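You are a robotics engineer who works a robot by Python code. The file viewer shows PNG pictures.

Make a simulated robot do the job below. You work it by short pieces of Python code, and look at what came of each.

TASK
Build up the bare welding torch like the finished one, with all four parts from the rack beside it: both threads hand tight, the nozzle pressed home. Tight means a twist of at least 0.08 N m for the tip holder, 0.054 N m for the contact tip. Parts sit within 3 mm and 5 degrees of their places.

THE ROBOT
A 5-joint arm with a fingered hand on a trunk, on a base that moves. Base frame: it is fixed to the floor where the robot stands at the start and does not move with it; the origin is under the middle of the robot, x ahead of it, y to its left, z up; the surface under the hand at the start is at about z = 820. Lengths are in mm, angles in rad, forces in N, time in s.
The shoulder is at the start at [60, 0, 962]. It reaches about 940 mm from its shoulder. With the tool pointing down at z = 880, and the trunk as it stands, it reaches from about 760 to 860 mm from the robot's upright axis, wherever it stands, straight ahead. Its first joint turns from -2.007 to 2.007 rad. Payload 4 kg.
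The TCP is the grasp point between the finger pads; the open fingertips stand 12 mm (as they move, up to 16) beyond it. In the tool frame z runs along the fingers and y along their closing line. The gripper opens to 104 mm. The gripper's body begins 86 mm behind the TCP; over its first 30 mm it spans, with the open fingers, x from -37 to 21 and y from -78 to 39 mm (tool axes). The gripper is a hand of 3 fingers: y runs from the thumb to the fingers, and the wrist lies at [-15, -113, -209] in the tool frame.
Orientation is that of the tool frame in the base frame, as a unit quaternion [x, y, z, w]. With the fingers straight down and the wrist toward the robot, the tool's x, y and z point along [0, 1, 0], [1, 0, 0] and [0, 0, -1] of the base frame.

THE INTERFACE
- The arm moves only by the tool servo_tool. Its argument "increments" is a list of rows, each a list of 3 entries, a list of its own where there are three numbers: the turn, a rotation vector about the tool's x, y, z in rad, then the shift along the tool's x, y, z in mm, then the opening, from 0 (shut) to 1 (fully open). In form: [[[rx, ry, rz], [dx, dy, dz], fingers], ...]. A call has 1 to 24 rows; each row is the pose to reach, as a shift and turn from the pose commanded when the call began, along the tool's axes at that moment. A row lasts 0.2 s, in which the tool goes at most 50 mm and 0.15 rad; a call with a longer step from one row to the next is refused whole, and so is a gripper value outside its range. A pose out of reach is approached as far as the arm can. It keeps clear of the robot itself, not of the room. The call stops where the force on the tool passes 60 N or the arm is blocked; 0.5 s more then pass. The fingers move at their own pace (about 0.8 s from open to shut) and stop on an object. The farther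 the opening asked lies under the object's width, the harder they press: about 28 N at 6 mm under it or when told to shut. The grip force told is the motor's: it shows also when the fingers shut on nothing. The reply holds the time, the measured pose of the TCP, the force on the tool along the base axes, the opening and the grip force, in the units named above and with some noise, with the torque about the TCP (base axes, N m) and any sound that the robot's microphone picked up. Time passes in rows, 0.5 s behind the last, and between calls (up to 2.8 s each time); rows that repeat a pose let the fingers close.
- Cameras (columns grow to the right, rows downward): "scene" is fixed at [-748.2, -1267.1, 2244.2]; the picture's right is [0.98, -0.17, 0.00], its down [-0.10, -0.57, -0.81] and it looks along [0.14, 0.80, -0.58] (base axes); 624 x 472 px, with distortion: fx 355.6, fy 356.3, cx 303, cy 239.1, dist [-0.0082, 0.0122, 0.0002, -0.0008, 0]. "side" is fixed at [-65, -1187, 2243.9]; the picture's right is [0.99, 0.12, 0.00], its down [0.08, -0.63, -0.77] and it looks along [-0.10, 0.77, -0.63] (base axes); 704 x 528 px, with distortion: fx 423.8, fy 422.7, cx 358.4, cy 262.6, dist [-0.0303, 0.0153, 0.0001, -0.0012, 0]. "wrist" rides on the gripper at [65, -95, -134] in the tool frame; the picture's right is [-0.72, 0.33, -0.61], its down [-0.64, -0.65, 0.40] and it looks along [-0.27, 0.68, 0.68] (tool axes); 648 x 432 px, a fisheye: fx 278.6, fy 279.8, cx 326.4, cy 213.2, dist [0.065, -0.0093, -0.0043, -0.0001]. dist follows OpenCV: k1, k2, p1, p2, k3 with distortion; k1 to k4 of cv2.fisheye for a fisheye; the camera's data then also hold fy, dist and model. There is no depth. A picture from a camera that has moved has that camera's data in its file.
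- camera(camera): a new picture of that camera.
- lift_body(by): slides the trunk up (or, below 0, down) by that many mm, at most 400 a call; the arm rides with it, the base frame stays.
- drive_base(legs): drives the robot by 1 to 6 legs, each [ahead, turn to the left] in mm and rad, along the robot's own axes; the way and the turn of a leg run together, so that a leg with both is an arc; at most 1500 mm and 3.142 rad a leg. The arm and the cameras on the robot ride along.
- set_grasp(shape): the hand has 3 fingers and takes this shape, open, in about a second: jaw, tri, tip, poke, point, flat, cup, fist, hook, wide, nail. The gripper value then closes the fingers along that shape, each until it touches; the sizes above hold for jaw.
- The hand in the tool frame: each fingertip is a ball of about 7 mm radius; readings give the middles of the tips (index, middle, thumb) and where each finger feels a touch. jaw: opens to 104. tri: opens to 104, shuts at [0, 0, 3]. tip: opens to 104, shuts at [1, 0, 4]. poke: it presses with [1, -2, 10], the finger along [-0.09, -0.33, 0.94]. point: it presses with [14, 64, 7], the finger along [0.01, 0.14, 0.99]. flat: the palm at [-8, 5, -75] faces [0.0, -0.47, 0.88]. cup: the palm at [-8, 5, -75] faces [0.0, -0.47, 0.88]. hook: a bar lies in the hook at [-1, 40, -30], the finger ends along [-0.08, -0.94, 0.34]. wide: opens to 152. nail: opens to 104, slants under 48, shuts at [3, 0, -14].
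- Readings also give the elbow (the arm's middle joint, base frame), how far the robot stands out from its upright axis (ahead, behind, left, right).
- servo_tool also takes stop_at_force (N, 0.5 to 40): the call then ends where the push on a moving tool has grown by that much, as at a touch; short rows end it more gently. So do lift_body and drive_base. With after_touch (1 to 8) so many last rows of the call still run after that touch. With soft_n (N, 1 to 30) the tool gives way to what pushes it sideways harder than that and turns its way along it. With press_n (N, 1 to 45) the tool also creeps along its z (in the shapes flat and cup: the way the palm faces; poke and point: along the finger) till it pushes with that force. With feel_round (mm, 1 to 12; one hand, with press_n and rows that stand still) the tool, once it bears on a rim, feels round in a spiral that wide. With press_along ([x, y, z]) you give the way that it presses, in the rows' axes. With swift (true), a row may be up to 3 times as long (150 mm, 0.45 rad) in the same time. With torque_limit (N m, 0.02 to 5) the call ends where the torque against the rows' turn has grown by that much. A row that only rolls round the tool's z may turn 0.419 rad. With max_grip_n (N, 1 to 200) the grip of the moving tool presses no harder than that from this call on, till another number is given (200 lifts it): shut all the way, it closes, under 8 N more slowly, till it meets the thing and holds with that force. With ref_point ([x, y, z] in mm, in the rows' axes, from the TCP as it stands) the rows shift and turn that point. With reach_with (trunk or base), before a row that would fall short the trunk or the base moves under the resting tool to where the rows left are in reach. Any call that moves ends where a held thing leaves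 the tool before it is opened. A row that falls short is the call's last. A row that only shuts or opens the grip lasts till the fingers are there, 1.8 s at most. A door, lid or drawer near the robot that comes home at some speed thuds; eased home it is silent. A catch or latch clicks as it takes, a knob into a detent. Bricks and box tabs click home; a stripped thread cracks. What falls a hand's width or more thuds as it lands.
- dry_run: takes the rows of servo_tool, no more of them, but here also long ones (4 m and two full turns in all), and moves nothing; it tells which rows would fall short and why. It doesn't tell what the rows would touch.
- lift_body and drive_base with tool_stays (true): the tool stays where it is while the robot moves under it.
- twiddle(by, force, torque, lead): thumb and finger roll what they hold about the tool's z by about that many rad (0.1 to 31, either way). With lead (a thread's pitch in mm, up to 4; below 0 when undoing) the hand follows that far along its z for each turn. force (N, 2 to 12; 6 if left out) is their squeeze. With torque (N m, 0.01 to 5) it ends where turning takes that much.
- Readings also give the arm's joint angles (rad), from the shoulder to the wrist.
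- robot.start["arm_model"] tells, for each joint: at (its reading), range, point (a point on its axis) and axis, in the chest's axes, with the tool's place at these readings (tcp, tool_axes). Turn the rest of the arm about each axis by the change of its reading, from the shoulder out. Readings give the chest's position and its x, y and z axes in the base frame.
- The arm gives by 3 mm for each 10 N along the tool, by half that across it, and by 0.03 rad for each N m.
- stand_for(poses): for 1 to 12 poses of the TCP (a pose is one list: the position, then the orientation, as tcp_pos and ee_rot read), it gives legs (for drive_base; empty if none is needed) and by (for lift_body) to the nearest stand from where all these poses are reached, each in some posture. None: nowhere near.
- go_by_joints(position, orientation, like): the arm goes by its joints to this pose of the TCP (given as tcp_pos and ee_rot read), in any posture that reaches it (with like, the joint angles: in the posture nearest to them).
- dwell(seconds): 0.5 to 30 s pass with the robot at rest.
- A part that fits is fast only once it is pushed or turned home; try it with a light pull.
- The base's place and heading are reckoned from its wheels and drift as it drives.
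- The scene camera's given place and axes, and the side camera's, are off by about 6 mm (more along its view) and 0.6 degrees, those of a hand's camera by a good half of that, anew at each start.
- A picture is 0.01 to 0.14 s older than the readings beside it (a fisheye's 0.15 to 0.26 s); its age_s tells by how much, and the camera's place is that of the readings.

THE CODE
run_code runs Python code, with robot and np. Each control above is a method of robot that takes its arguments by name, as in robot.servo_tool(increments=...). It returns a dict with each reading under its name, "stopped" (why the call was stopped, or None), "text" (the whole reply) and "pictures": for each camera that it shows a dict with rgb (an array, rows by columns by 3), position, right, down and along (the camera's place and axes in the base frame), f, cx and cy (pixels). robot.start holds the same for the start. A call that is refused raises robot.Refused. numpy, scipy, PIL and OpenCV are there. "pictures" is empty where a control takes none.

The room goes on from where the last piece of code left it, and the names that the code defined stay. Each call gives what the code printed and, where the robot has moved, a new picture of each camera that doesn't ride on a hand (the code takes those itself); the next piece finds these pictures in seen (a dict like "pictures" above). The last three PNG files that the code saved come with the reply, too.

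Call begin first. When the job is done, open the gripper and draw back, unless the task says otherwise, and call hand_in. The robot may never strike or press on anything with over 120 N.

Request:
begin()

```text
The code runs in /workdir/runs/start0.
clock: 0.0
tcp_pos: [682.9, 28.4, 1202.5]
ee_rot: [0.705, 0.709, 0.004, -0.003]
contact_force: [0.0, 0.3, -0.4]
wrist_torque: [-0.01, -0.02, -0.04]
width: 103.5
gripper_force: 0.0
shape: jaw
fingertips: [[6.1, 57.9, 2.2], [-10.4, 59.2, 3.2], [0.4, -58.9, 2.5]]
joint angles: [-0.019, 0.504, 0.0, 0.672, 0.0, 1.319, 0.016]
elbow: [256.2, 2.6, 1241.9]
trunk travel left (down, up): [-475.0, 515.0]
robot x, y, heading: [-0.4, 0.0, 0.002]
stands out: [759.0, 286.0, 326.0, 326.0]
chest position: [-0.2, 0.9, 962.5]
chest axes: [[1.0, 0.0, 0.0], [0.0, 1.0, -0.0001], [0.0, 0.0001, 1.0]]
at 0 s; pictures: scene, side
```

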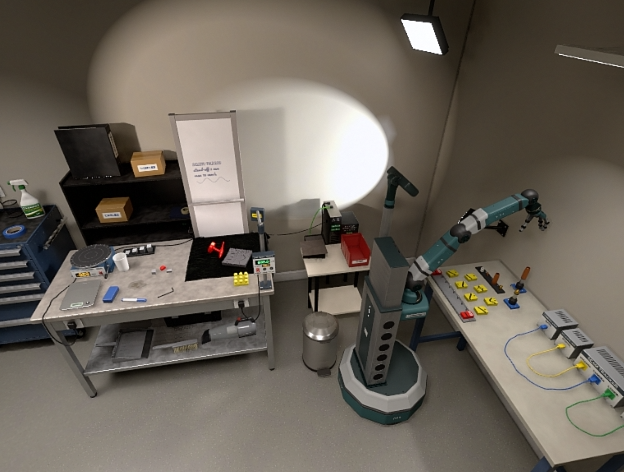

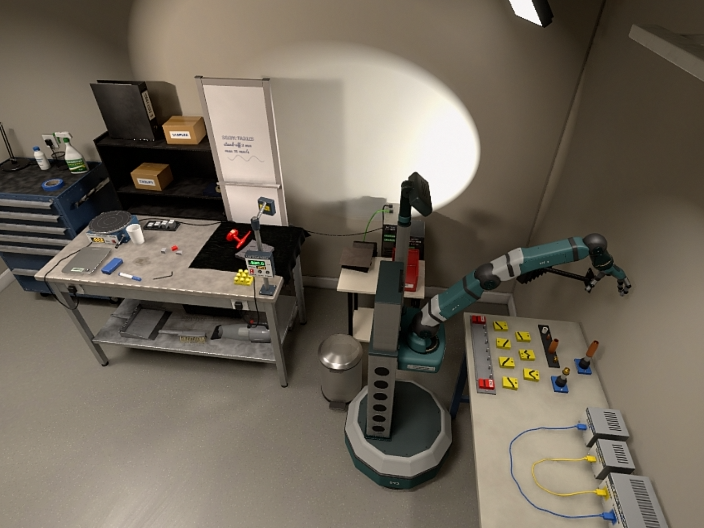

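```python
from PIL import Image
import cv2, json
print(robot.start.keys())
print(robot.start['arm_model'])
r=robot.camera(camera='wrist')
print(r['text'])
p=r['pictures']['wrist']
print({k:v for k,v in p.items() if k!='rgb'})
Image.fromarray(p['rgb']).resize((1296,864),Image.LANCZOS).save('w.png')
s=robot.start['pictures']['side']['rgb']
Image.fromarray(s[290:420,450:630]).resize((1080,780),Image.LANCZOS).save('s.png')
s=robot.start['pictures']['scene']['rgb']
Image.fromarray(s[240:340,420:560]).resize((1120,800),Image.LANCZOS).save('c.png')
```

```text
dict_keys(['stopped', 'text', 'clock', 'tcp_pos', 'ee_rot', 'contact_force', 'wrist_torque', 'width', 'gripper_force', 'shape', 'fingertips', 'joint angles', 'elbow', 'trunk travel left (down, up)', 'robot x, y, heading', 'stands out', 'chest position', 'chest axes', 'pictures', 'arm_model'])
{'at': [-0.01937, 0.50423, 0.0, 0.67213, 0.0, 1.31964, 0.01571], 'range': [[-1.95477, 1.95477], [-0.31416, 2.70526], [0.0, 0.0], [0.03491, 2.56563], [0.0, 0.0], [-2.00713, 2.00713], [-3.00197, 3.00197]], 'point': [[60.0, -0.1, -99.9], [60.0, -0.1, 0.1], [109.1, 0.9, 89.2], [256.6, 3.7, 279.2], [347.0, 5.4, 357.3], [569.5, 9.7, 450.0], [611.7, 10.5, 394.1]], 'axis': [[0.0, 0.0001, -1.0], [-0.0193, 0.9998, 0.0001], [0.0, 0.0, 0.0], [-0.0193, 0.9998, 0.0001], [0.0, 0.0, 0.0], [-0.0193, 0.9998, 0.0001], [0.6017, 0.0117, -0.7986]], 'slides': [False, False, False, False, False, False, False], 'tcp': [682.9, 27.6, 240.9], 'tool_axes': [[-0.0068, 0.9999, 0.0095], [1.0, 0.0068, -0.0001], [-0.0001, 0.0095, -1.0]]}
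taken
{'position': array([ 588.9,   90.6, 1336.4]), 'right': array([ 0.3308, -0.7219,  0.6078]), 'down': array([-0.6482, -0.642 , -0.4096]), 'along': array([ 0.6858, -0.2586, -0.6802]), 'f': 278.6, 'cx': 326.4, 'cy': 213.2, 'fy': 279.8, 'dist': array([ 0.065 , -0.0093, -0.0043, -0.0001]), 'model': 'fisheye', 'age_s': 0.206}
at 0 s; pictures: w.png, s.png, c.png
```

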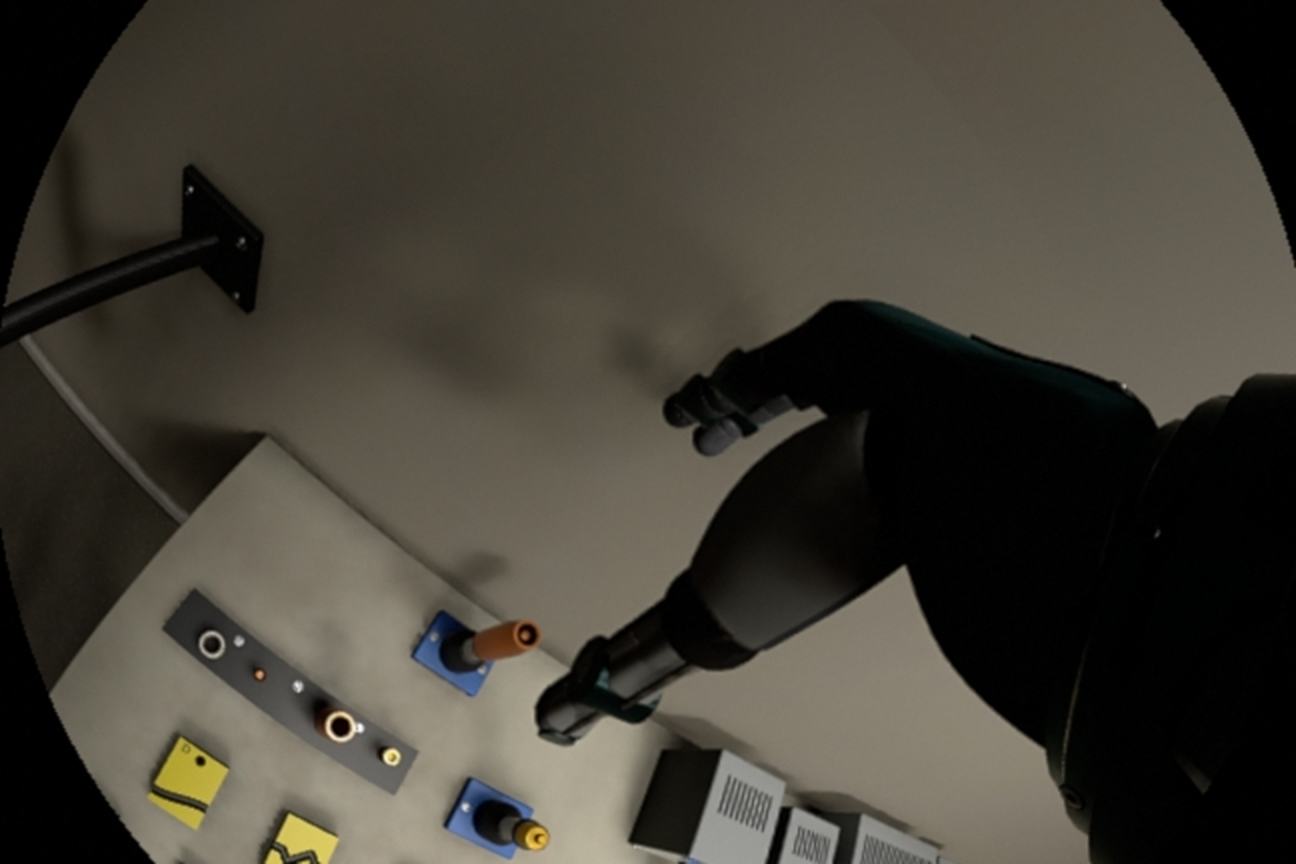

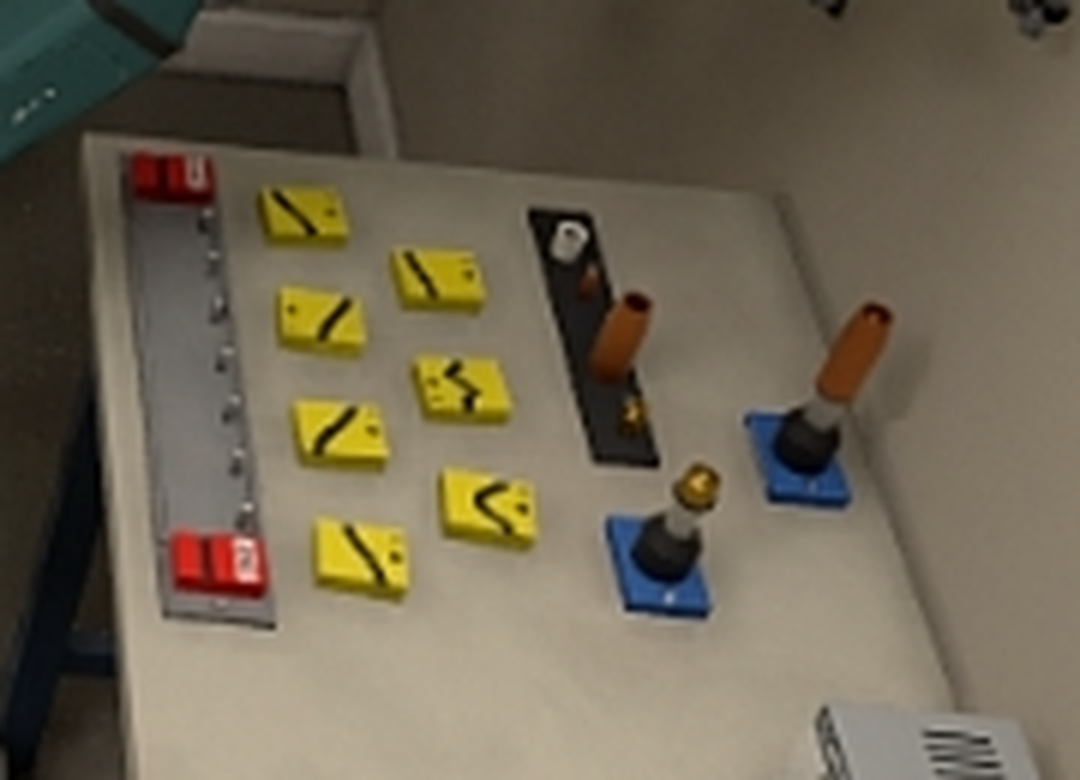

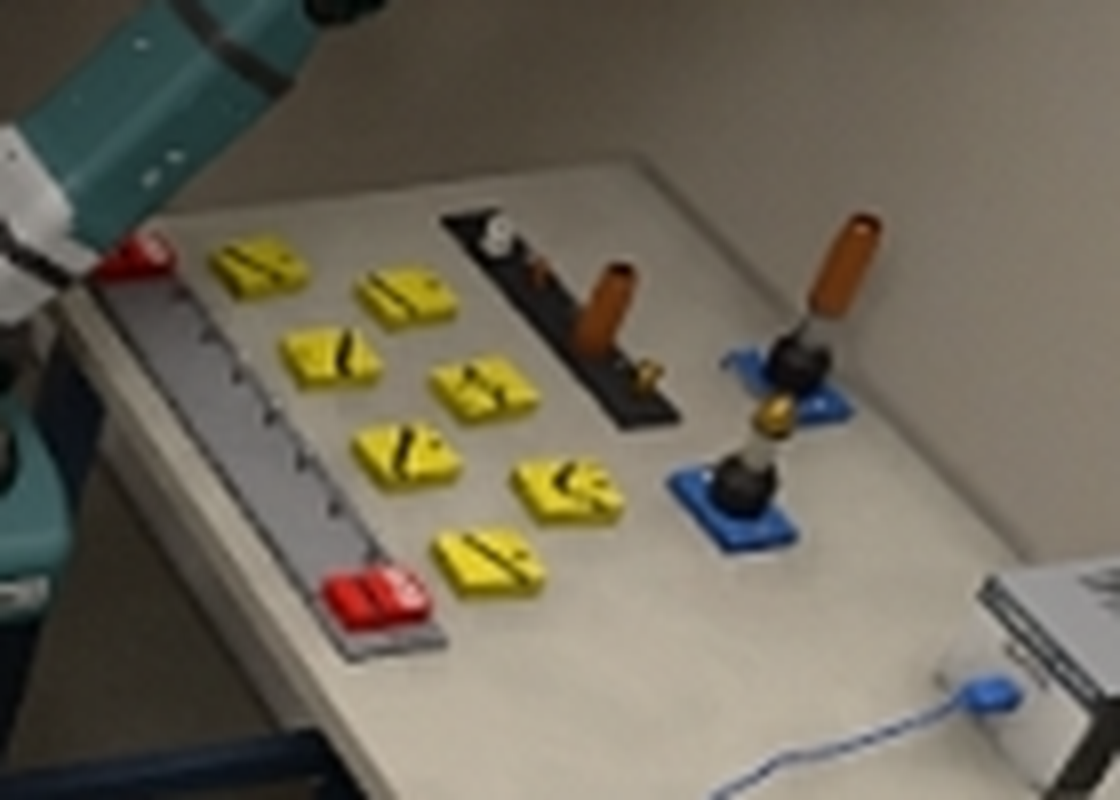

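```python
from scipy.spatial.transform import Rotation as Rot
from scipy.optimize import least_squares
np.set_printoptions(precision=2,suppress=True,linewidth=160)
def ray(p,u,v):
    K=np.array([[p['f'],0,p['cx']],[0,p.get('fy',p['f']),p['cy']],[0,0,1.]])
    pt=np.array([[[u,v]]],float)
    if p.get('model')=='fisheye':
        xd=(u-p['cx'])/p['f']; yd=(v-p['cy'])/p['fy']; td=np.hypot(xd,yd); k=p['dist']; t=td
        for _ in range(30):
            f=t*(1+k[0]*t**2+k[1]*t**4+k[2]*t**6+k[3]*t**8)-td
            df=1+3*k[0]*t**2+5*k[1]*t**4+7*k[2]*t**6+9*k[3]*t**8
            t-=f/df
        d=np.array([np.sin(t)*xd/max(td,1e-9),np.sin(t)*yd/max(td,1e-9),np.cos(t)])
    else:
        q=cv2.undistortPoints(pt,K,np.array(p['dist']))[0,0]; d=np.array([q[0],q[1],1])
    d=d[0]*np.array(p['right'])+d[1]*np.array(p['down'])+d[2]*np.array(p['along'])
    return np.array(p['position'],float),d/np.linalg.norm(d)
def proj(p,X):
    X=np.atleast_2d(X)-np.array(p['position'])
    c=np.stack([X@p['right'],X@p['down'],X@p['along']],1)
    if p.get('model')=='fisheye':
        r=np.hypot(c[:,0],c[:,1]); t=np.arctan2(r,c[:,2]); k=p['dist']
        td=t*(1+k[0]*t**2+k[1]*t**4+k[2]*t**6+k[3]*t**8)
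        return np.stack([p['cx']+p['f']*td*c[:,0]/np.maximum(r,1e-9),p['cy']+p['fy']*td*c[:,1]/np.maximum(r,1e-9)],1)
    K=np.array([[p['f'],0,p['cx']],[0,p.get('fy',p['f']),p['cy']],[0,0,1.]])
    return cv2.projectPoints(c,np.zeros(3),np.zeros(3),K,np.array(p['dist']))[0][:,0]
def onz(p,u,v,z):
    o,d=ray(p,u,v); return o+d*(z-o[2])/d[2]
def tri(obs):
    A=np.zeros((3,3));b=np.zeros(3);rs=[]
    for p,u,v in obs:
        o,d=ray(p,u,v);M=np.eye(3)-np.outer(d,d);A+=M;b+=M@o;rs.append((M,o))
    X=np.linalg.solve(A,b)
    return X,np.array([np.linalg.norm(M@(X-o)) for M,o in rs])
W0=p; S0=robot.start['pictures']['side']; C0=robot.start['pictures']['scene']
def w2(u,v): return (W0,(u+.5)/2-.5,(v+.5)/2-.5)
def s2(u,v): return (S0,450+(u+.5)/6-.5,290+(v+.5)/6-.5)
def c2(u,v): return (C0,420+(u+.5)/8-.5,240+(v+.5)/8-.5)
for n,a,b,c in [('bare',(537,841),(702,478),(778,405)),('fin',(526,635),(877,314),(866,222)),('noz',(340,725),(636,301),(621,270)),('holder',(391,757),(635,405),(651,368)),('tip',(259,675),(592,268),(543,260)),('diff',(211,643),(571,235),(500,227))]:
    print(n,*tri([w2(*a),s2(*b),c2(*c)]))
for n,a in [('rack',(194,590)),('rack',(163,626)),('rack',(418,752)),('rack',(395,795)),('corner',(266,434)),('edge',(640,705))]:
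    print(n,onz(*w2(*a),820))
```

```text
bare [ 596.4  -125.33  937.84] [1.83 9.46 9.04]
fin [710.63 -26.8  995.8 ] [1.27 9.55 9.21]
noz [599.53  35.63 917.33] [4.08 8.85 8.57]
holder [601.35 -17.02 871.82] [3.78 9.48 8.33]
tip [595.94 100.26 874.01] [5.03 7.1  7.48]
diff [592.35 143.   865.92] [ 5.42  9.96 11.22]
rack [622.46 182.74 820.  ]
rack [582.78 184.53 820.  ]
rack [622.89 -48.22 820.  ]
rack [579.98 -48.87 820.  ]
corner [769.49 227.67 820.  ]
edge [ 776.37 -238.37  820.  ]
at 0 s; pictures: none, as the robot has not moved
```

```python
AM=robot.start['arm_model']
JI=[0,1,3,5,6]
def fk(q,chest=np.array([0,0,962.5]),CA=np.eye(3),pts=False):
    R=np.eye(3);t=np.zeros(3);P=[]
    for i in JI:
        a=np.array(AM['axis'][i]);a=a/np.linalg.norm(a);p0=np.array(AM['point'][i])
        P.append(chest+CA@(R@p0+t))
        Ri=Rot.from_rotvec(a*(q[i]-AM['at'][i])).as_matrix()
        t=t+R@(p0-Ri@p0);R=R@Ri
    pos=chest+CA@(R@np.array(AM['tcp'])+t); Rt=CA@R@np.array(AM['tool_axes']).T
    Rt=Rot.from_matrix(Rt).as_matrix()
    return (pos,Rt,P) if pts else (pos,Rt)
lo=np.array([AM['range'][i][0] for i in JI]);hi=np.array([AM['range'][i][1] for i in JI])
def ik(pos,zdir=(0,0,-1),chest=np.array([0,0,962.5]),CA=np.eye(3),q0=None):
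    q0=np.array(AM['at'] if q0 is None else q0,float)
    zdir=np.array(zdir,float);zdir/=np.linalg.norm(zdir)
    def f(x):
        q=np.zeros(7);q[JI]=x;p,R=fk(q,chest,CA)
        return np.r_[p-pos,300*(R[:,2]-zdir)]
    s=least_squares(f,np.clip(q0[JI],lo+1e-3,hi-1e-3),bounds=(lo,hi))
    q=np.zeros(7);q[JI]=s.x
    return q,np.linalg.norm(s.fun)
for cz in [962,862,762,700,662,600]:
    for pos in [(596,-125,940),(596,-125,1060),(600,35,860),(595,143,850),(500,0,1000)]:
        ch=np.array([0,0,cz]);q,e=ik(np.array(pos),chest=ch);_,_,P=fk(q,ch,pts=True)
        print(cz,pos,q[JI],round(e,1),'elbow',P[2],'wrist',P[3])
for n,a in [('table front',(88,135)),('tf2',(135,770))]:
    print(n,onz(*s2(*a),820))
```

```text
962 (596, -125, 940) [ 0.26  0.21  1.86  0.43 -0.  ] 0.0 elbow [ 163.92  -27.35 1286.17] wrist [ 482.34 -110.86 1149.25]
962 (596, -125, 1060) [ 0.26  0.13  1.62  0.75 -0.  ] 0.0 elbow [ 138.29  -20.63 1293.78] wrist [ 482.34 -110.86 1269.25]
962 (600, 35, 860) [-0.04  0.3   1.99  0.2  -0.  ] 0.0 elbow [ 196.22    4.93 1275.12] wrist [ 487.1    15.67 1069.25]
962 (595, 143, 850) [-0.23  0.35  1.95  0.19 -0.  ] 0.0 elbow [ 207.07   34.96 1268.21] wrist [ 488.08  101.94 1059.25]
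962 (500, 0, 1000) [ 0.03 -0.16  2.1   0.55 -0.  ] 0.0 elbow [  42.25    0.51 1303.05] wrist [ 386.02  -11.26 1209.25]
862 (596, -125, 940) [ 0.26  0.14  1.66  0.7  -0.  ] 0.0 elbow [ 140.11  -21.11 1193.32] wrist [ 482.34 -110.86 1149.25]
862 (596, -125, 1060) [ 0.26  0.15  1.3   1.04 -0.  ] 0.0 elbow [ 145.7   -22.57 1191.82] wrist [ 482.34 -110.86 1269.25]
862 (600, 35, 860) [-0.04  0.16  1.86  0.47 -0.  ] 0.0 elbow [ 152.17    3.3  1190.82] wrist [ 487.11   15.67 1069.25]
862 (595, 143, 850) [-0.23  0.21  1.83  0.46 -0.  ] 0.0 elbow [ 164.04   24.7  1186.33] wrist [ 488.08  101.94 1059.25]
862 (500, 0, 1000) [ 0.03 -0.2   1.85  0.84 -0.  ] 0.0 elbow [  29.76    0.93 1202.17] wrist [ 386.02  -11.27 1209.25]
762 (596, -125, 940) [ 0.26  0.14  1.38  0.98 -0.  ] 0.0 elbow [ 141.81  -21.55 1092.87] wrist [ 482.34 -110.86 1149.25]
762 (596, -125, 1060) [ 0.26  0.31  0.79  1.4  -0.  ] 0.0 elbow [ 193.56  -35.11 1074.35] wrist [ 482.34 -110.86 1269.25]
762 (600, 35, 860) [-0.04  0.1   1.65  0.75 -0.  ] 0.0 elbow [ 131.81    2.55 1095.86] wrist [ 487.11   15.66 1069.25]
762 (595, 143, 850) [-0.23  0.14  1.63  0.73 -0.  ] 0.0 elbow [ 142.79   19.64 1092.73] wrist [ 488.08  101.93 1059.25]
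762 (500, 0, 1000) [ 0.03 -0.15  1.53  1.12 -0.  ] 0.0 elbow [  45.82    0.38 1103.22] wrist [ 386.02  -11.27 1209.25]
700 (596, -125, 940) [ 0.26  0.19  1.13  1.17 -0.  ] 0.0 elbow [ 158.77  -25.99 1025.89] wrist [ 482.34 -110.86 1149.25]
700 (596, -125, 1060) [0.26 0.54 0.21 1.71 0.01] 15.6 elbow [259.91 -52.66 971.83] wrist [ 468.65 -107.61 1255.6 ]
700 (600, 35, 860) [-0.04  0.1   1.47  0.92 -0.  ] 0.0 elbow [ 132.59    2.58 1033.7 ] wrist [ 487.11   15.66 1069.25]
700 (595, 143, 850) [-0.23  0.14  1.46  0.9  -0.  ] 0.0 elbow [ 142.36   19.54 1030.85] wrist [ 488.08  101.93 1059.25]
700 (500, 0, 1000) [ 0.03 -0.08  1.26  1.31 -0.  ] 0.0 elbow [  71.7    -0.5  1041.31] wrist [ 386.02  -11.27 1209.25]
662 (596, -125, 940) [ 0.26  0.26  0.93  1.31 -0.  ] 0.0 elbow [178.37 -31.13 980.83] wrist [ 482.34 -110.86 1149.25]
662 (596, -125, 1060) [0.26 0.5  0.21 1.7  0.01] 40.3 elbow [249.91 -50.27 941.35] wrist [ 448.22 -102.71 1232.96]
662 (600, 35, 860) [-0.04  0.12  1.34  1.03 -0.  ] 0.0 elbow [138.78   2.81 994.29] wrist [ 487.11   15.66 1069.25]
662 (595, 143, 850) [-0.23  0.16  1.33  1.01 -0.  ] 0.0 elbow [147.59  20.78 991.42] wrist [ 488.08  101.93 1059.25]
662 (500, 0, 1000) [ 0.03 -0.    1.06  1.44 -0.  ] 0.0 elbow [  96.39   -1.34 1001.57] wrist [ 386.02  -11.27 1209.25]
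600 (596, -125, 940) [0.26 0.56 0.21 1.71 0.  ] 2.9 elbow [265.33 -53.95 867.5 ] wrist [ 479.74 -110.25 1146.74]
600 (596, -125, 1060) [0.26 0.45 0.21 1.67 0.03] 81.7 elbow [234.57 -46.55 889.81] wrist [ 416.86  -95.11 1192.34]
600 (600, 35, 860) [-0.04  0.19  1.07  1.23 -0.  ] 0.0 elbow [160.71   3.63 926.3 ] wrist [ 487.11   15.66 1069.25]
600 (595, 143, 850) [-0.23  0.22  1.06  1.21 -0.  ] 0.0 elbow [167.53  25.54 923.12] wrist [ 488.08  101.93 1059.25]
600 (500, 0, 1000) [ 0.03  0.24  0.5   1.76 -0.  ] 0.0 elbow [176.13  -4.06 921.13] wrist [ 386.02  -11.27 1209.25]
table front [254.41 235.59 820.  ]
tf2 [ 247.32 -308.1   820.  ]
at 0 s; pictures: none, as the robot has not moved
```

```python
print('plate',*tri([w2(222,240),(S0,590,280),(C0,502,228)]))
Image.fromarray(S0['rgb'][210:320,480:650]).resize((1020,660),Image.LANCZOS).save('s.png')
Image.fromarray(C0['rgb'][170:260,430:570]).resize((1120,720),Image.LANCZOS).save('c.png')
st=robot.start
def cur(r): return np.array(r['tcp_pos'],float),Rot.from_quat(r['ee_rot']).as_matrix()
p0,R0=cur(st)
def row(p0,R0,p,R,g): return [list(map(float,Rot.from_matrix(R0.T@R).as_rotvec())),list(map(float,R0.T@(p-p0))),g]
for pos in [(596,-125,1060),(596,-125,940),(600,35,860),(595,143,850),(500,0,1000)]:
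    q,e=ik(np.array(pos));p_,R_=fk(q)
    d=robot.dry_run(increments=[row(p0,R0,p_,R_,1)])
    print(pos,d['text'])
```

```text
plate [ 757.27  281.47 1044.61] [2.25 7.88 9.9 ]
(596, -125, 1060) every row is in reach
fingertips at the last pose, as now bent (base frame): [[654.0, -135.0, 1057.0], [650.0, -151.0, 1056.0], [539.0, -111.0, 1059.0]]
(596, -125, 940) every row is in reach
fingertips at the last pose, as now bent (base frame): [[653.0, -135.0, 937.0], [650.0, -151.0, 936.0], [539.0, -111.0, 939.0]]
(600, 35, 860) every row is in reach
fingertips at the last pose, as now bent (base frame): [[657.0, 42.0, 857.0], [659.0, 25.0, 856.0], [540.0, 32.0, 859.0]]
(595, 143, 850) every row is in reach
fingertips at the last pose, as now bent (base frame): [[649.0, 161.0, 847.0], [654.0, 145.0, 846.0], [537.0, 128.0, 848.0]]
(500, 0, 1000) every row is in reach
fingertips at the last pose, as now bent (base frame): [[558.0, 3.0, 997.0], [558.0, -14.0, 996.0], [441.0, 1.0, 999.0]]
at 0 s; pictures: scene, side, s.png, c.png
```

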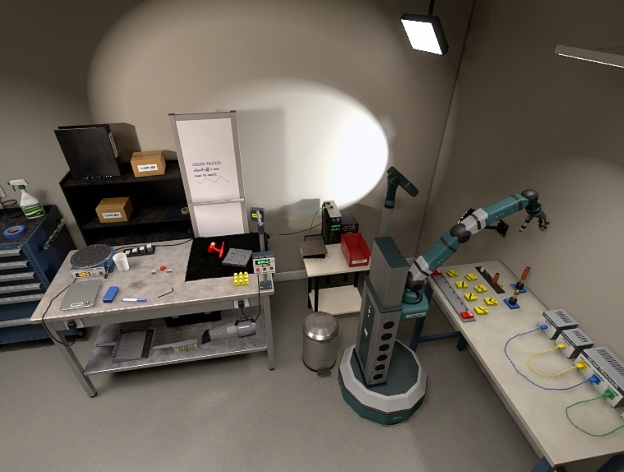

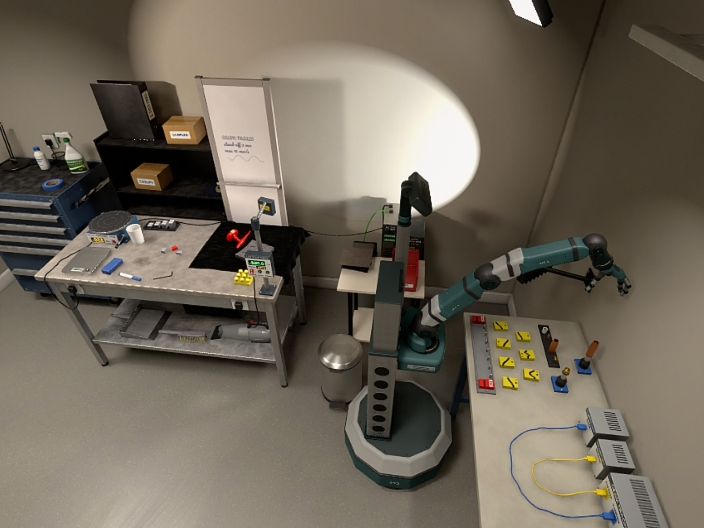

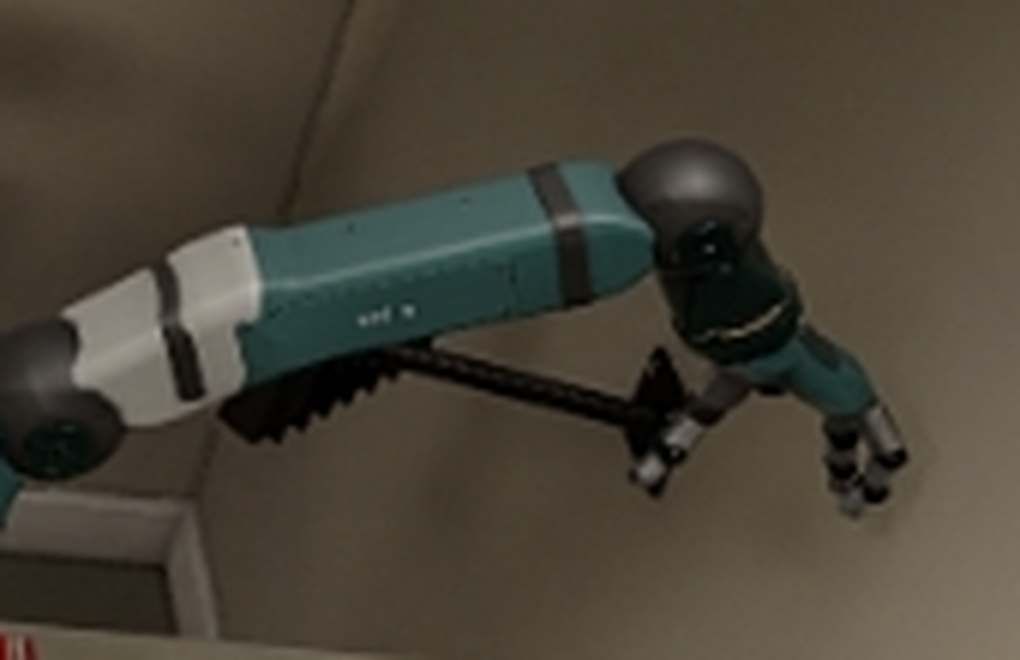

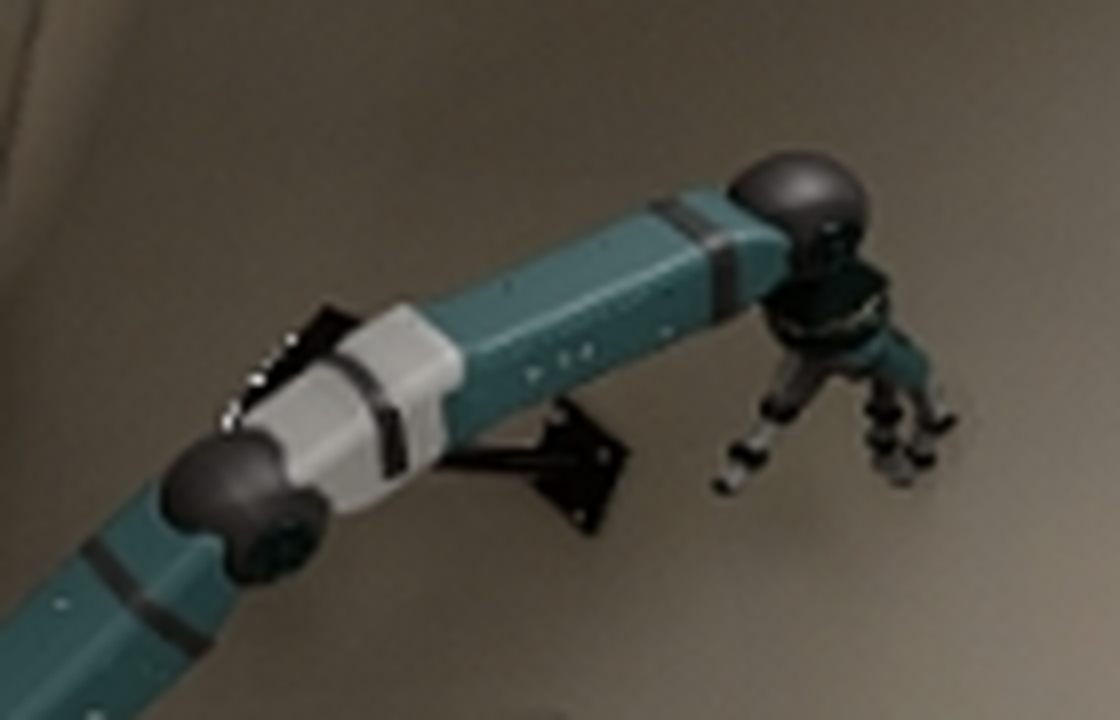

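```python
LAST=st; G=1.0
def upd(r):
    global LAST
    if 'tcp_pos' in r: LAST=r
    return r
def brief(r):
    ks=['stopped','tcp_pos','ee_rot','contact_force','wrist_torque','width','gripper_force','fingertips']
    print({k:(np.round(r[k],3).tolist() if k in r and r[k] is not None and not isinstance(r[k],str) else r.get(k)) for k in ks})
def chest():
    return np.array(LAST['chest position'],float),np.array(LAST['chest axes'],float).T
def Rfor(pos,zdir=(0,0,-1)):
    c,CA=chest();q,e=ik(np.array(pos,float),zdir,c,CA,LAST['joint angles'])
    assert e<1,('unreach',e)
    return fk(q,c,CA)[1]
def goto(pos,zdir=(0,0,-1),g=None,step=25,hold=1,**kw):
    global G
    if g is not None: G=g
    p0,R0=cur(LAST);pos=np.array(pos,float);zdir=np.array(zdir,float);zdir/=np.linalg.norm(zdir)
    R1=Rfor(pos,zdir)
    ang=np.linalg.norm(Rot.from_matrix(R0.T@R1).as_rotvec())
    n=int(max(1,np.ceil(np.linalg.norm(pos-p0)/step),np.ceil(ang/0.08)))
    assert n+hold<=24,n
    rows=[]
    for i in range(1,n+1):
        s=i/n;p=p0+(pos-p0)*s;z=R0[:,2]*(1-s)+zdir*s
        rows.append(row(p0,R0,p,Rfor(p,z),float(G)))
    rows+= [rows[-1]]*hold
    return upd(robot.servo_tool(increments=rows,**kw))
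PICS={}
def snap(name,wait=0.5):
    if wait: upd(robot.dwell(seconds=wait))
    p=robot.camera(camera='wrist')['pictures']['wrist'];p['tcp']=cur(LAST);p['tips']=LAST.get('fingertips');PICS[name]=p
    return p
def full(p,fn='w.png',k=2): Image.fromarray(p['rgb']).resize((648*k,432*k),Image.LANCZOS).save(fn)
r=goto((580,-60,1080));print(r['text'])
full(snap('a'),'a.png')
r=goto((540,-150,1000));brief(r)
full(snap('b'),'b.png')
```

```text
clock: 2.1
tcp_pos: [579.3, -61.1, 1080.2]
ee_rot: [0.756, 0.654, 0.001, 0.001]
contact_force: [-0.2, 0.6, 0.1]
wrist_torque: [-0.01, 0.02, -0.03]
width: 103.5
gripper_force: 0.1
shape: jaw
fingertips: [[6.1, 57.9, 2.2], [-10.4, 59.2, 3.2], [0.4, -58.9, 2.5]]
joint angles: [0.145, 0.044, 0.0, 1.66, 0.0, 0.791, 0.0]
elbow: [111.9, -6.0, 1297.7]
joints allow a turn about the tool's z of: [0.0, 0.0]
trunk travel left (down, up): [-475.0, 515.0]
robot x, y, heading: [-0.4, 0.0, 0.002]
stands out: [654.0, 286.0, 326.0, 326.0]
chest position: [-0.1, 0.9, 962.5]
chest axes: [[1.0, 0.0, -0.0001], [0.0, 1.0, -0.0001], [0.0001, 0.0001, 1.0]]
{'stopped': None, 'tcp_pos': [539.7, -151.5, 999.7], 'ee_rot': [0.815, 0.58, 0.0, -0.001], 'contact_force': [-0.5, -0.1, -0.1], 'wrist_torque': [0.0, 0.0, 0.01], 'width': 103.5, 'gripper_force': 0.0, 'fingertips': [[6.1, 57.9, 2.2], [-10.4, 59.2, 3.2], [0.4, -58.9, 2.5]]}
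at 5 s; pictures: scene, side, a.png, b.png
```

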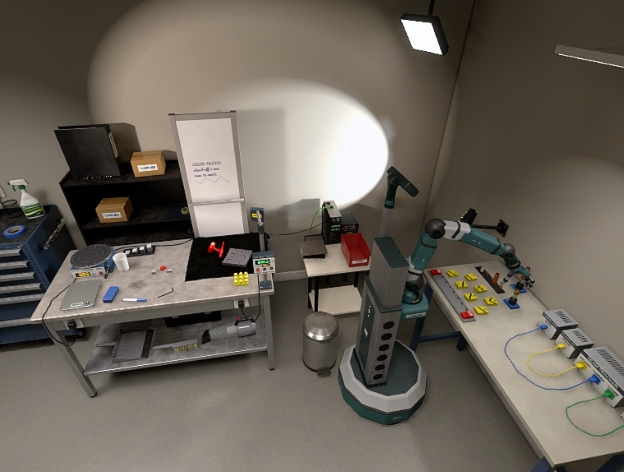

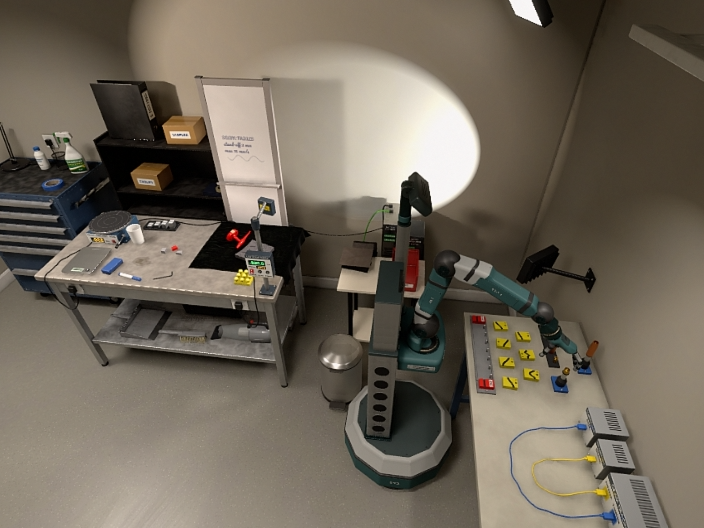

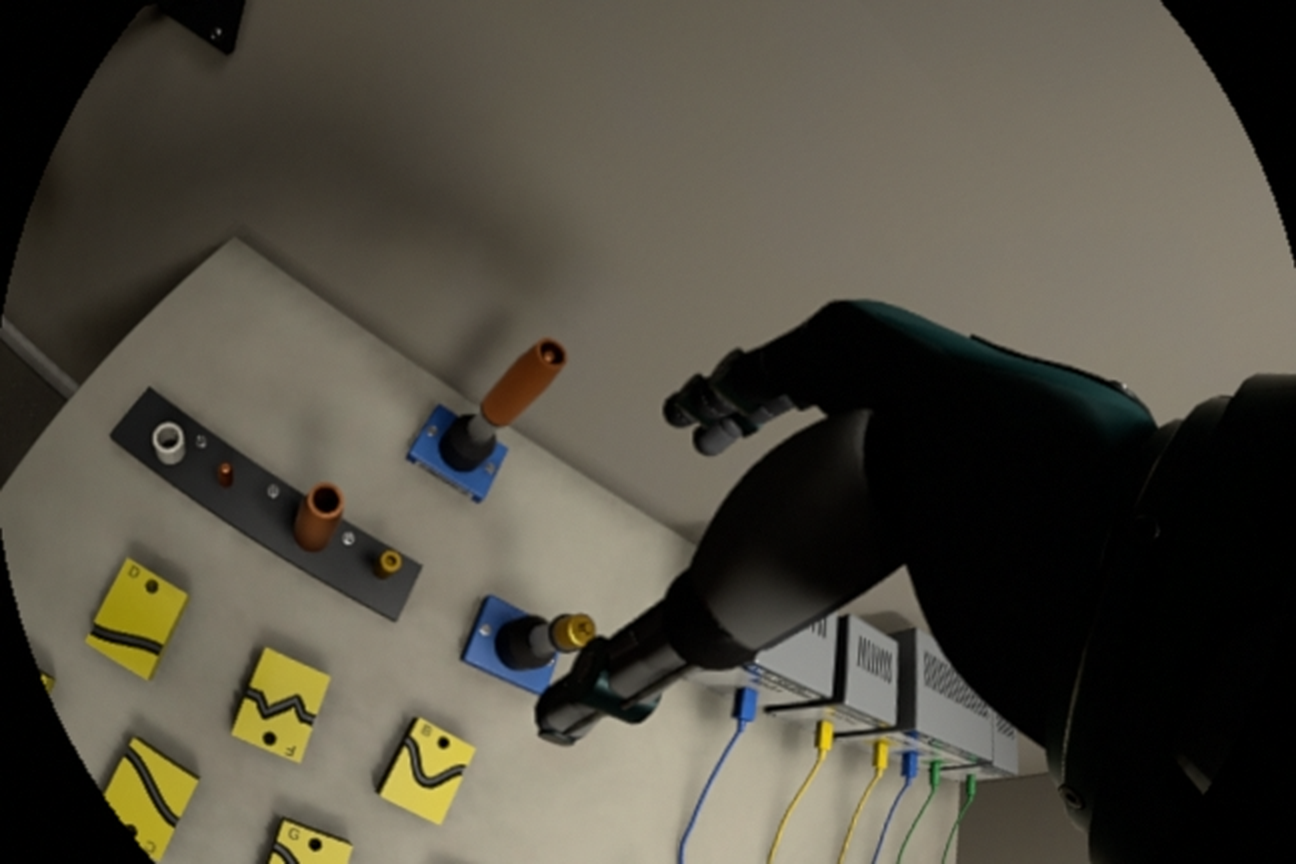

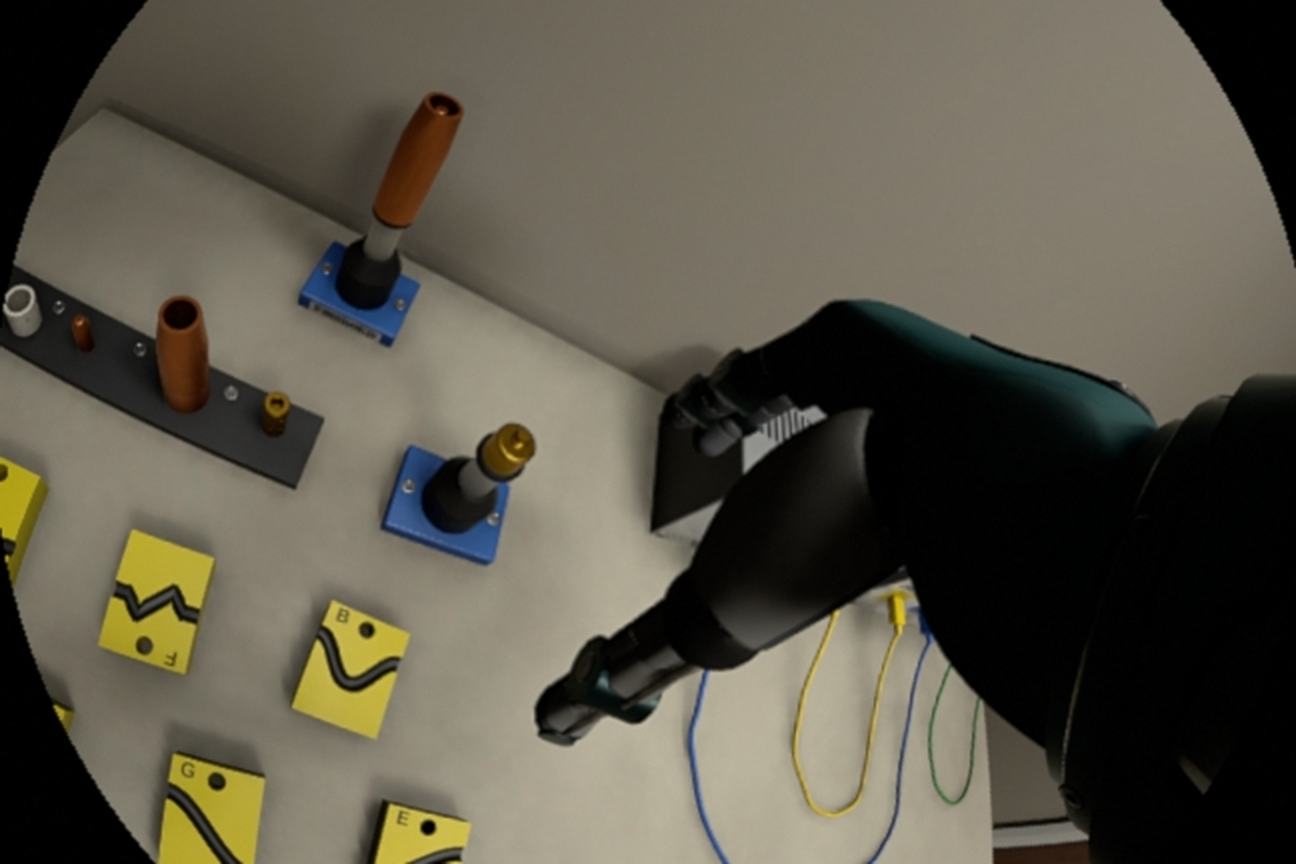

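```python
from PIL import ImageDraw
def px(name,u,v,k=2): return (PICS[name],(u+.5)/k-.5,(v+.5)/k-.5)
PICS['0']=W0; W0['tcp']=cur(st)
T={'bare':[('0',537,841),('a',583,629),('b',516,439)],'fin':[('0',526,635),('a',550,351),('b',442,105)],
'noz':[('0',340,725),('a',325,499),('b',180,313)],'holder':[('0',391,757),('a',390,560),('b',277,402)],'tip':[('0',259,675),('a',225,467),('b',79,319)],'diff':[('0',211,643),('a',168,435),('b',19,298)]}
POS={}
for n,o in T.items():
    POS[n],e=tri([px(*a) for a in o]);print(n,POS[n],e)
def view(p,X,half=30,N=480,gamma=0.8,up=(0,0,1)):
    X=np.array(X,float);o=np.array(p['position']);d=X-o;L=np.linalg.norm(d);d/=L
    rt=np.cross(d,up);rt/=np.linalg.norm(rt);dn=np.cross(d,rt)
    s=(np.arange(N)-(N-1)/2)*2*half/N
    uu,vv=np.meshgrid(s,s)
    P=X+uu[...,None]*rt+vv[...,None]*dn
    m=proj(p,P.reshape(-1,3)).reshape(N,N,2).astype(np.float32)
    im=cv2.remap(p['rgb'],m[...,0],m[...,1],cv2.INTER_CUBIC)
    im=(255*(im/255.)**gamma).astype(np.uint8)
    return im,dict(p=p,X=X,rt=rt,dn=dn,half=half,N=N,o=o,d=d,L=L)
def v2px(V,u,v):
    s=2*V['half']/V['N'];P=V['X']+(u-(V['N']-1)/2)*s*V['rt']+(v-(V['N']-1)/2)*s*V['dn']
    m=proj(V['p'],P)[0];return (V['p'],m[0],m[1])
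def vproj(V,P):
    D=np.atleast_2d(P)-V['o'];D=D*(V['L']/(D@V['d']))[:,None];s=2*V['half']/V['N']
    return np.stack([D@V['rt'],D@V['dn']],1)/s+(V['N']-1)/2
def sheet(ims,fn,cols=3):
    N=ims[0].shape[0];rows=(len(ims)+cols-1)//cols
    S=np.zeros((rows*N,cols*N,3),np.uint8)
    for i,im in enumerate(ims): S[i//cols*N:(i//cols+1)*N,i%cols*N:(i%cols+1)*N]=im
    Image.fromarray(S).save(fn)
r=goto((545,-185,960));brief(r)
full(snap('c'),'c.png')
sheet([view(PICS[n],POS['bare']-[0,0,15],35)[0] for n in 'bc']+[view(PICS['c'],POS['fin']-[0,0,40],60)[0]]+[view(PICS['b'],POS[n]-[0,0,15],30)[0] for n in ['holder','tip','diff']],'v.png')
```

```text
bare [ 598.46 -127.03  933.84] [0.36 0.82 0.49]
fin [716.   -30.12 981.27] [0.6  1.43 1.04]
noz [604.37  31.95 900.67] [0.4  1.27 1.64]
holder [606.03 -20.87 858.28] [0.47 1.38 1.67]
tip [601.77  98.24 853.51] [0.82 1.22 1.84]
diff [598.57 142.12 847.95] [1.13 1.09 1.91]
{'stopped': None, 'tcp_pos': [545.2, -183.8, 960.6], 'ee_rot': [0.831, 0.556, -0.002, -0.003], 'contact_force': [0.4, -0.2, -0.4], 'wrist_torque': [-0.01, -0.01, 0.03], 'width': 103.5, 'gripper_force': 0.0, 'fingertips': [[6.1, 57.9, 2.2], [-10.4, 59.2, 3.2], [0.4, -58.9, 2.5]]}
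at 7 s; pictures: scene, side, c.png, v.png
```

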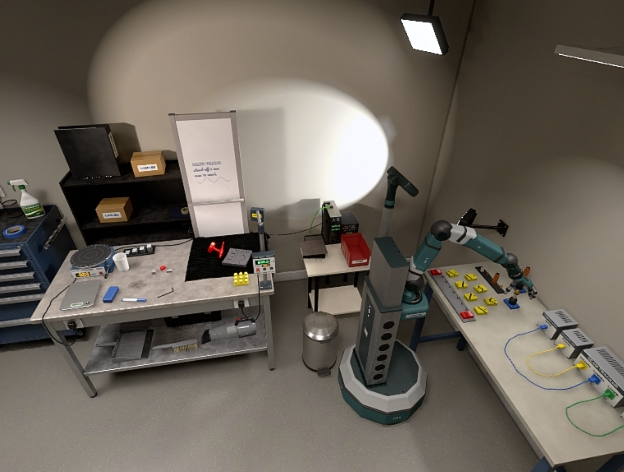

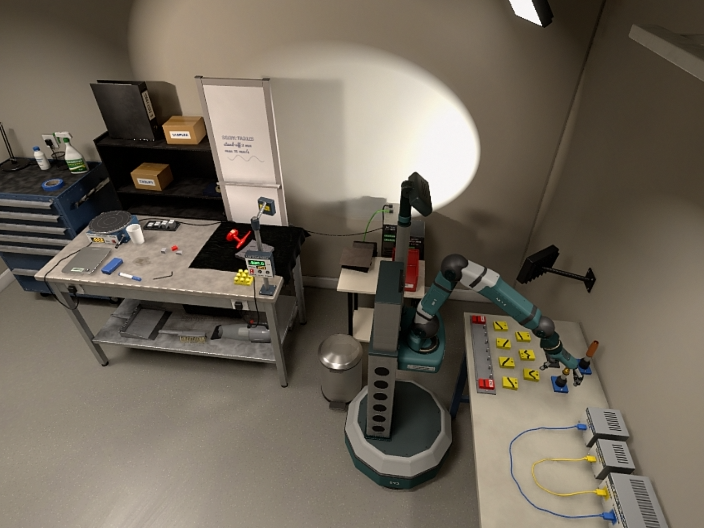

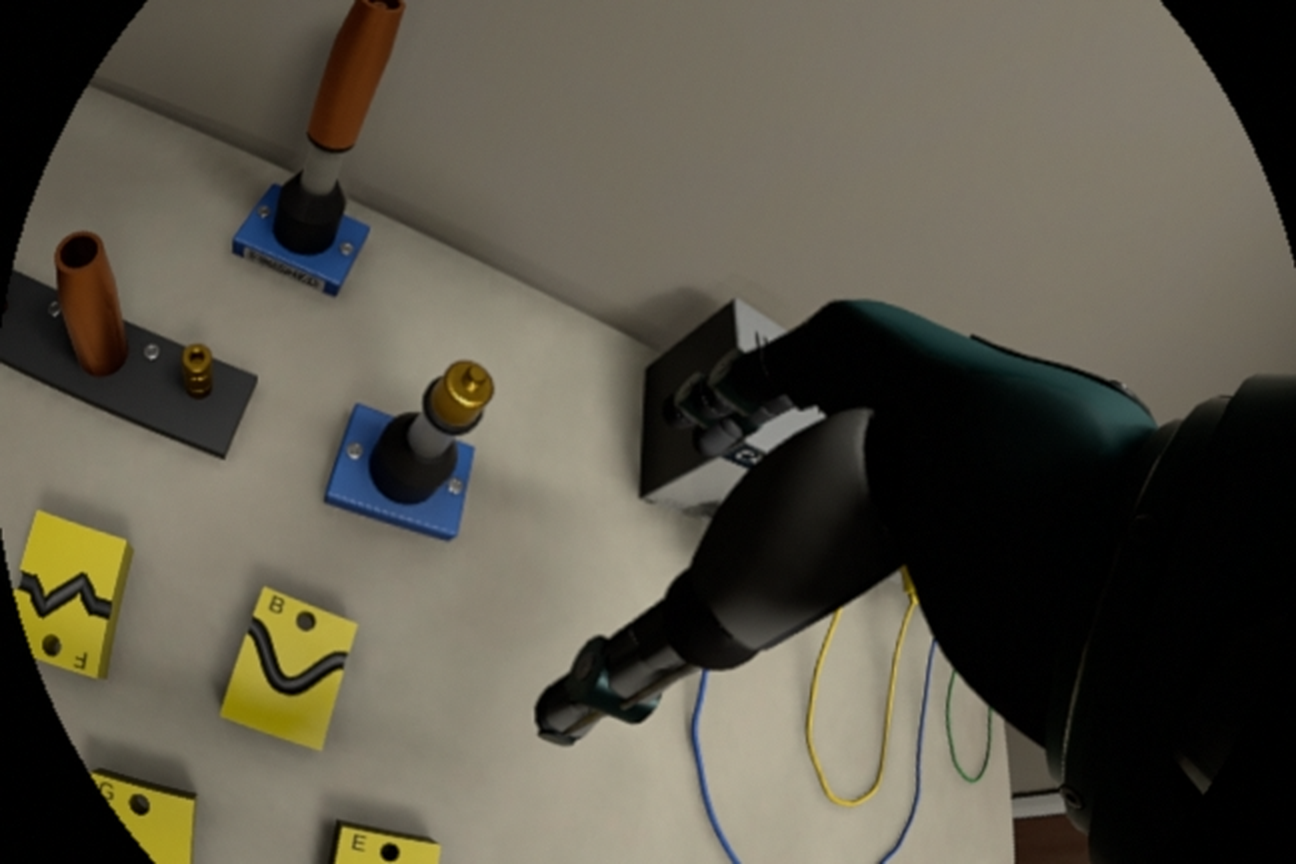

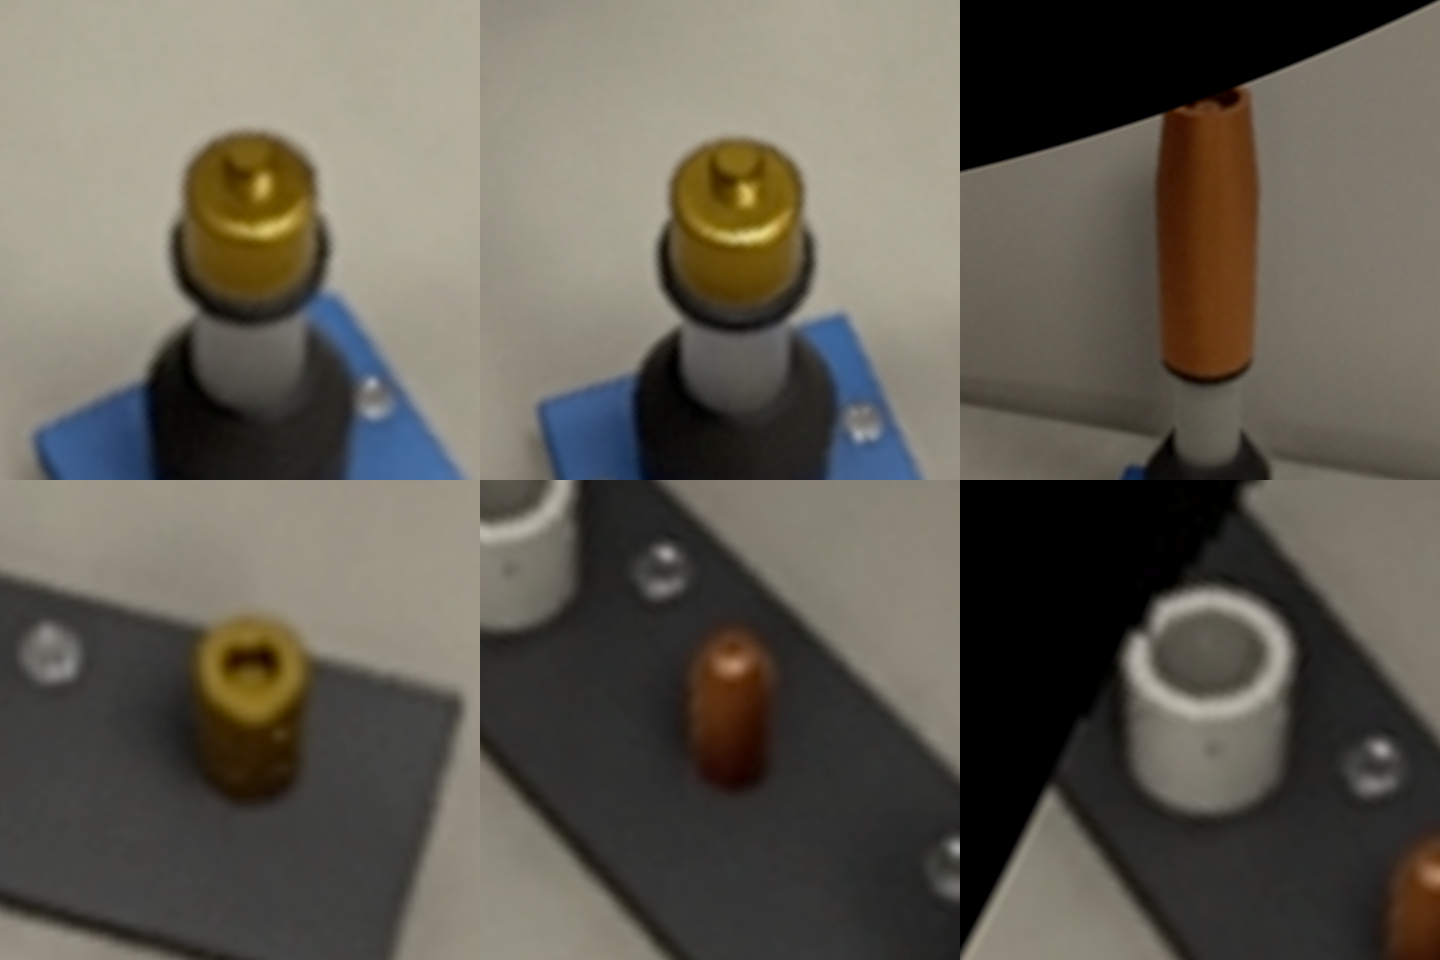

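```python
a=seen['side']['rgb'][230:300,505:605];b=seen['scene']['rgb'][195:245,445:517]
Image.fromarray(np.hstack([np.array(Image.fromarray(a).resize((700,490),Image.LANCZOS)),np.array(Image.fromarray(b).resize((706,490),Image.LANCZOS))])).save('l.png')
for s_,c_ in [((552,246),(472,209)),((518,279),(458,222)),((545,268),(470,221))]:
    print(tri([(S0,*s_),(C0,*c_)]))
r=goto((520,-150,990));r=goto((520,-70,960));r=goto((530,-60,900));brief(r)
full(snap('d'),'d.png')
sheet([view(PICS['d'],POS[n]-[0,0,dz],h)[0] for n,dz,h in [('holder',15,25),('tip',15,25),('diff',12,25),('noz',38,50)]],'v.png',2)
```

```text
(array([ 602.32,  400.13, 1125.37]), array([8.19, 8.19]))
(array([ 413.66,  205.48, 1132.12]), array([47.16, 47.16]))
(array([ 573.09,  336.26, 1066.07]), array([22.01, 22.01]))
{'stopped': None, 'tcp_pos': [530.4, -59.1, 899.2], 'ee_rot': [0.763, 0.647, 0.002, -0.002], 'contact_force': [-0.3, 0.8, 0.3], 'wrist_torque': [0.01, 0.02, 0.03], 'width': 103.5, 'gripper_force': 0.1, 'fingertips': [[6.1, 57.9, 2.2], [-10.4, 59.2, 3.2], [0.4, -58.9, 2.5]]}
at 11 s; pictures: scene, side, l.png, d.png, v.png
```

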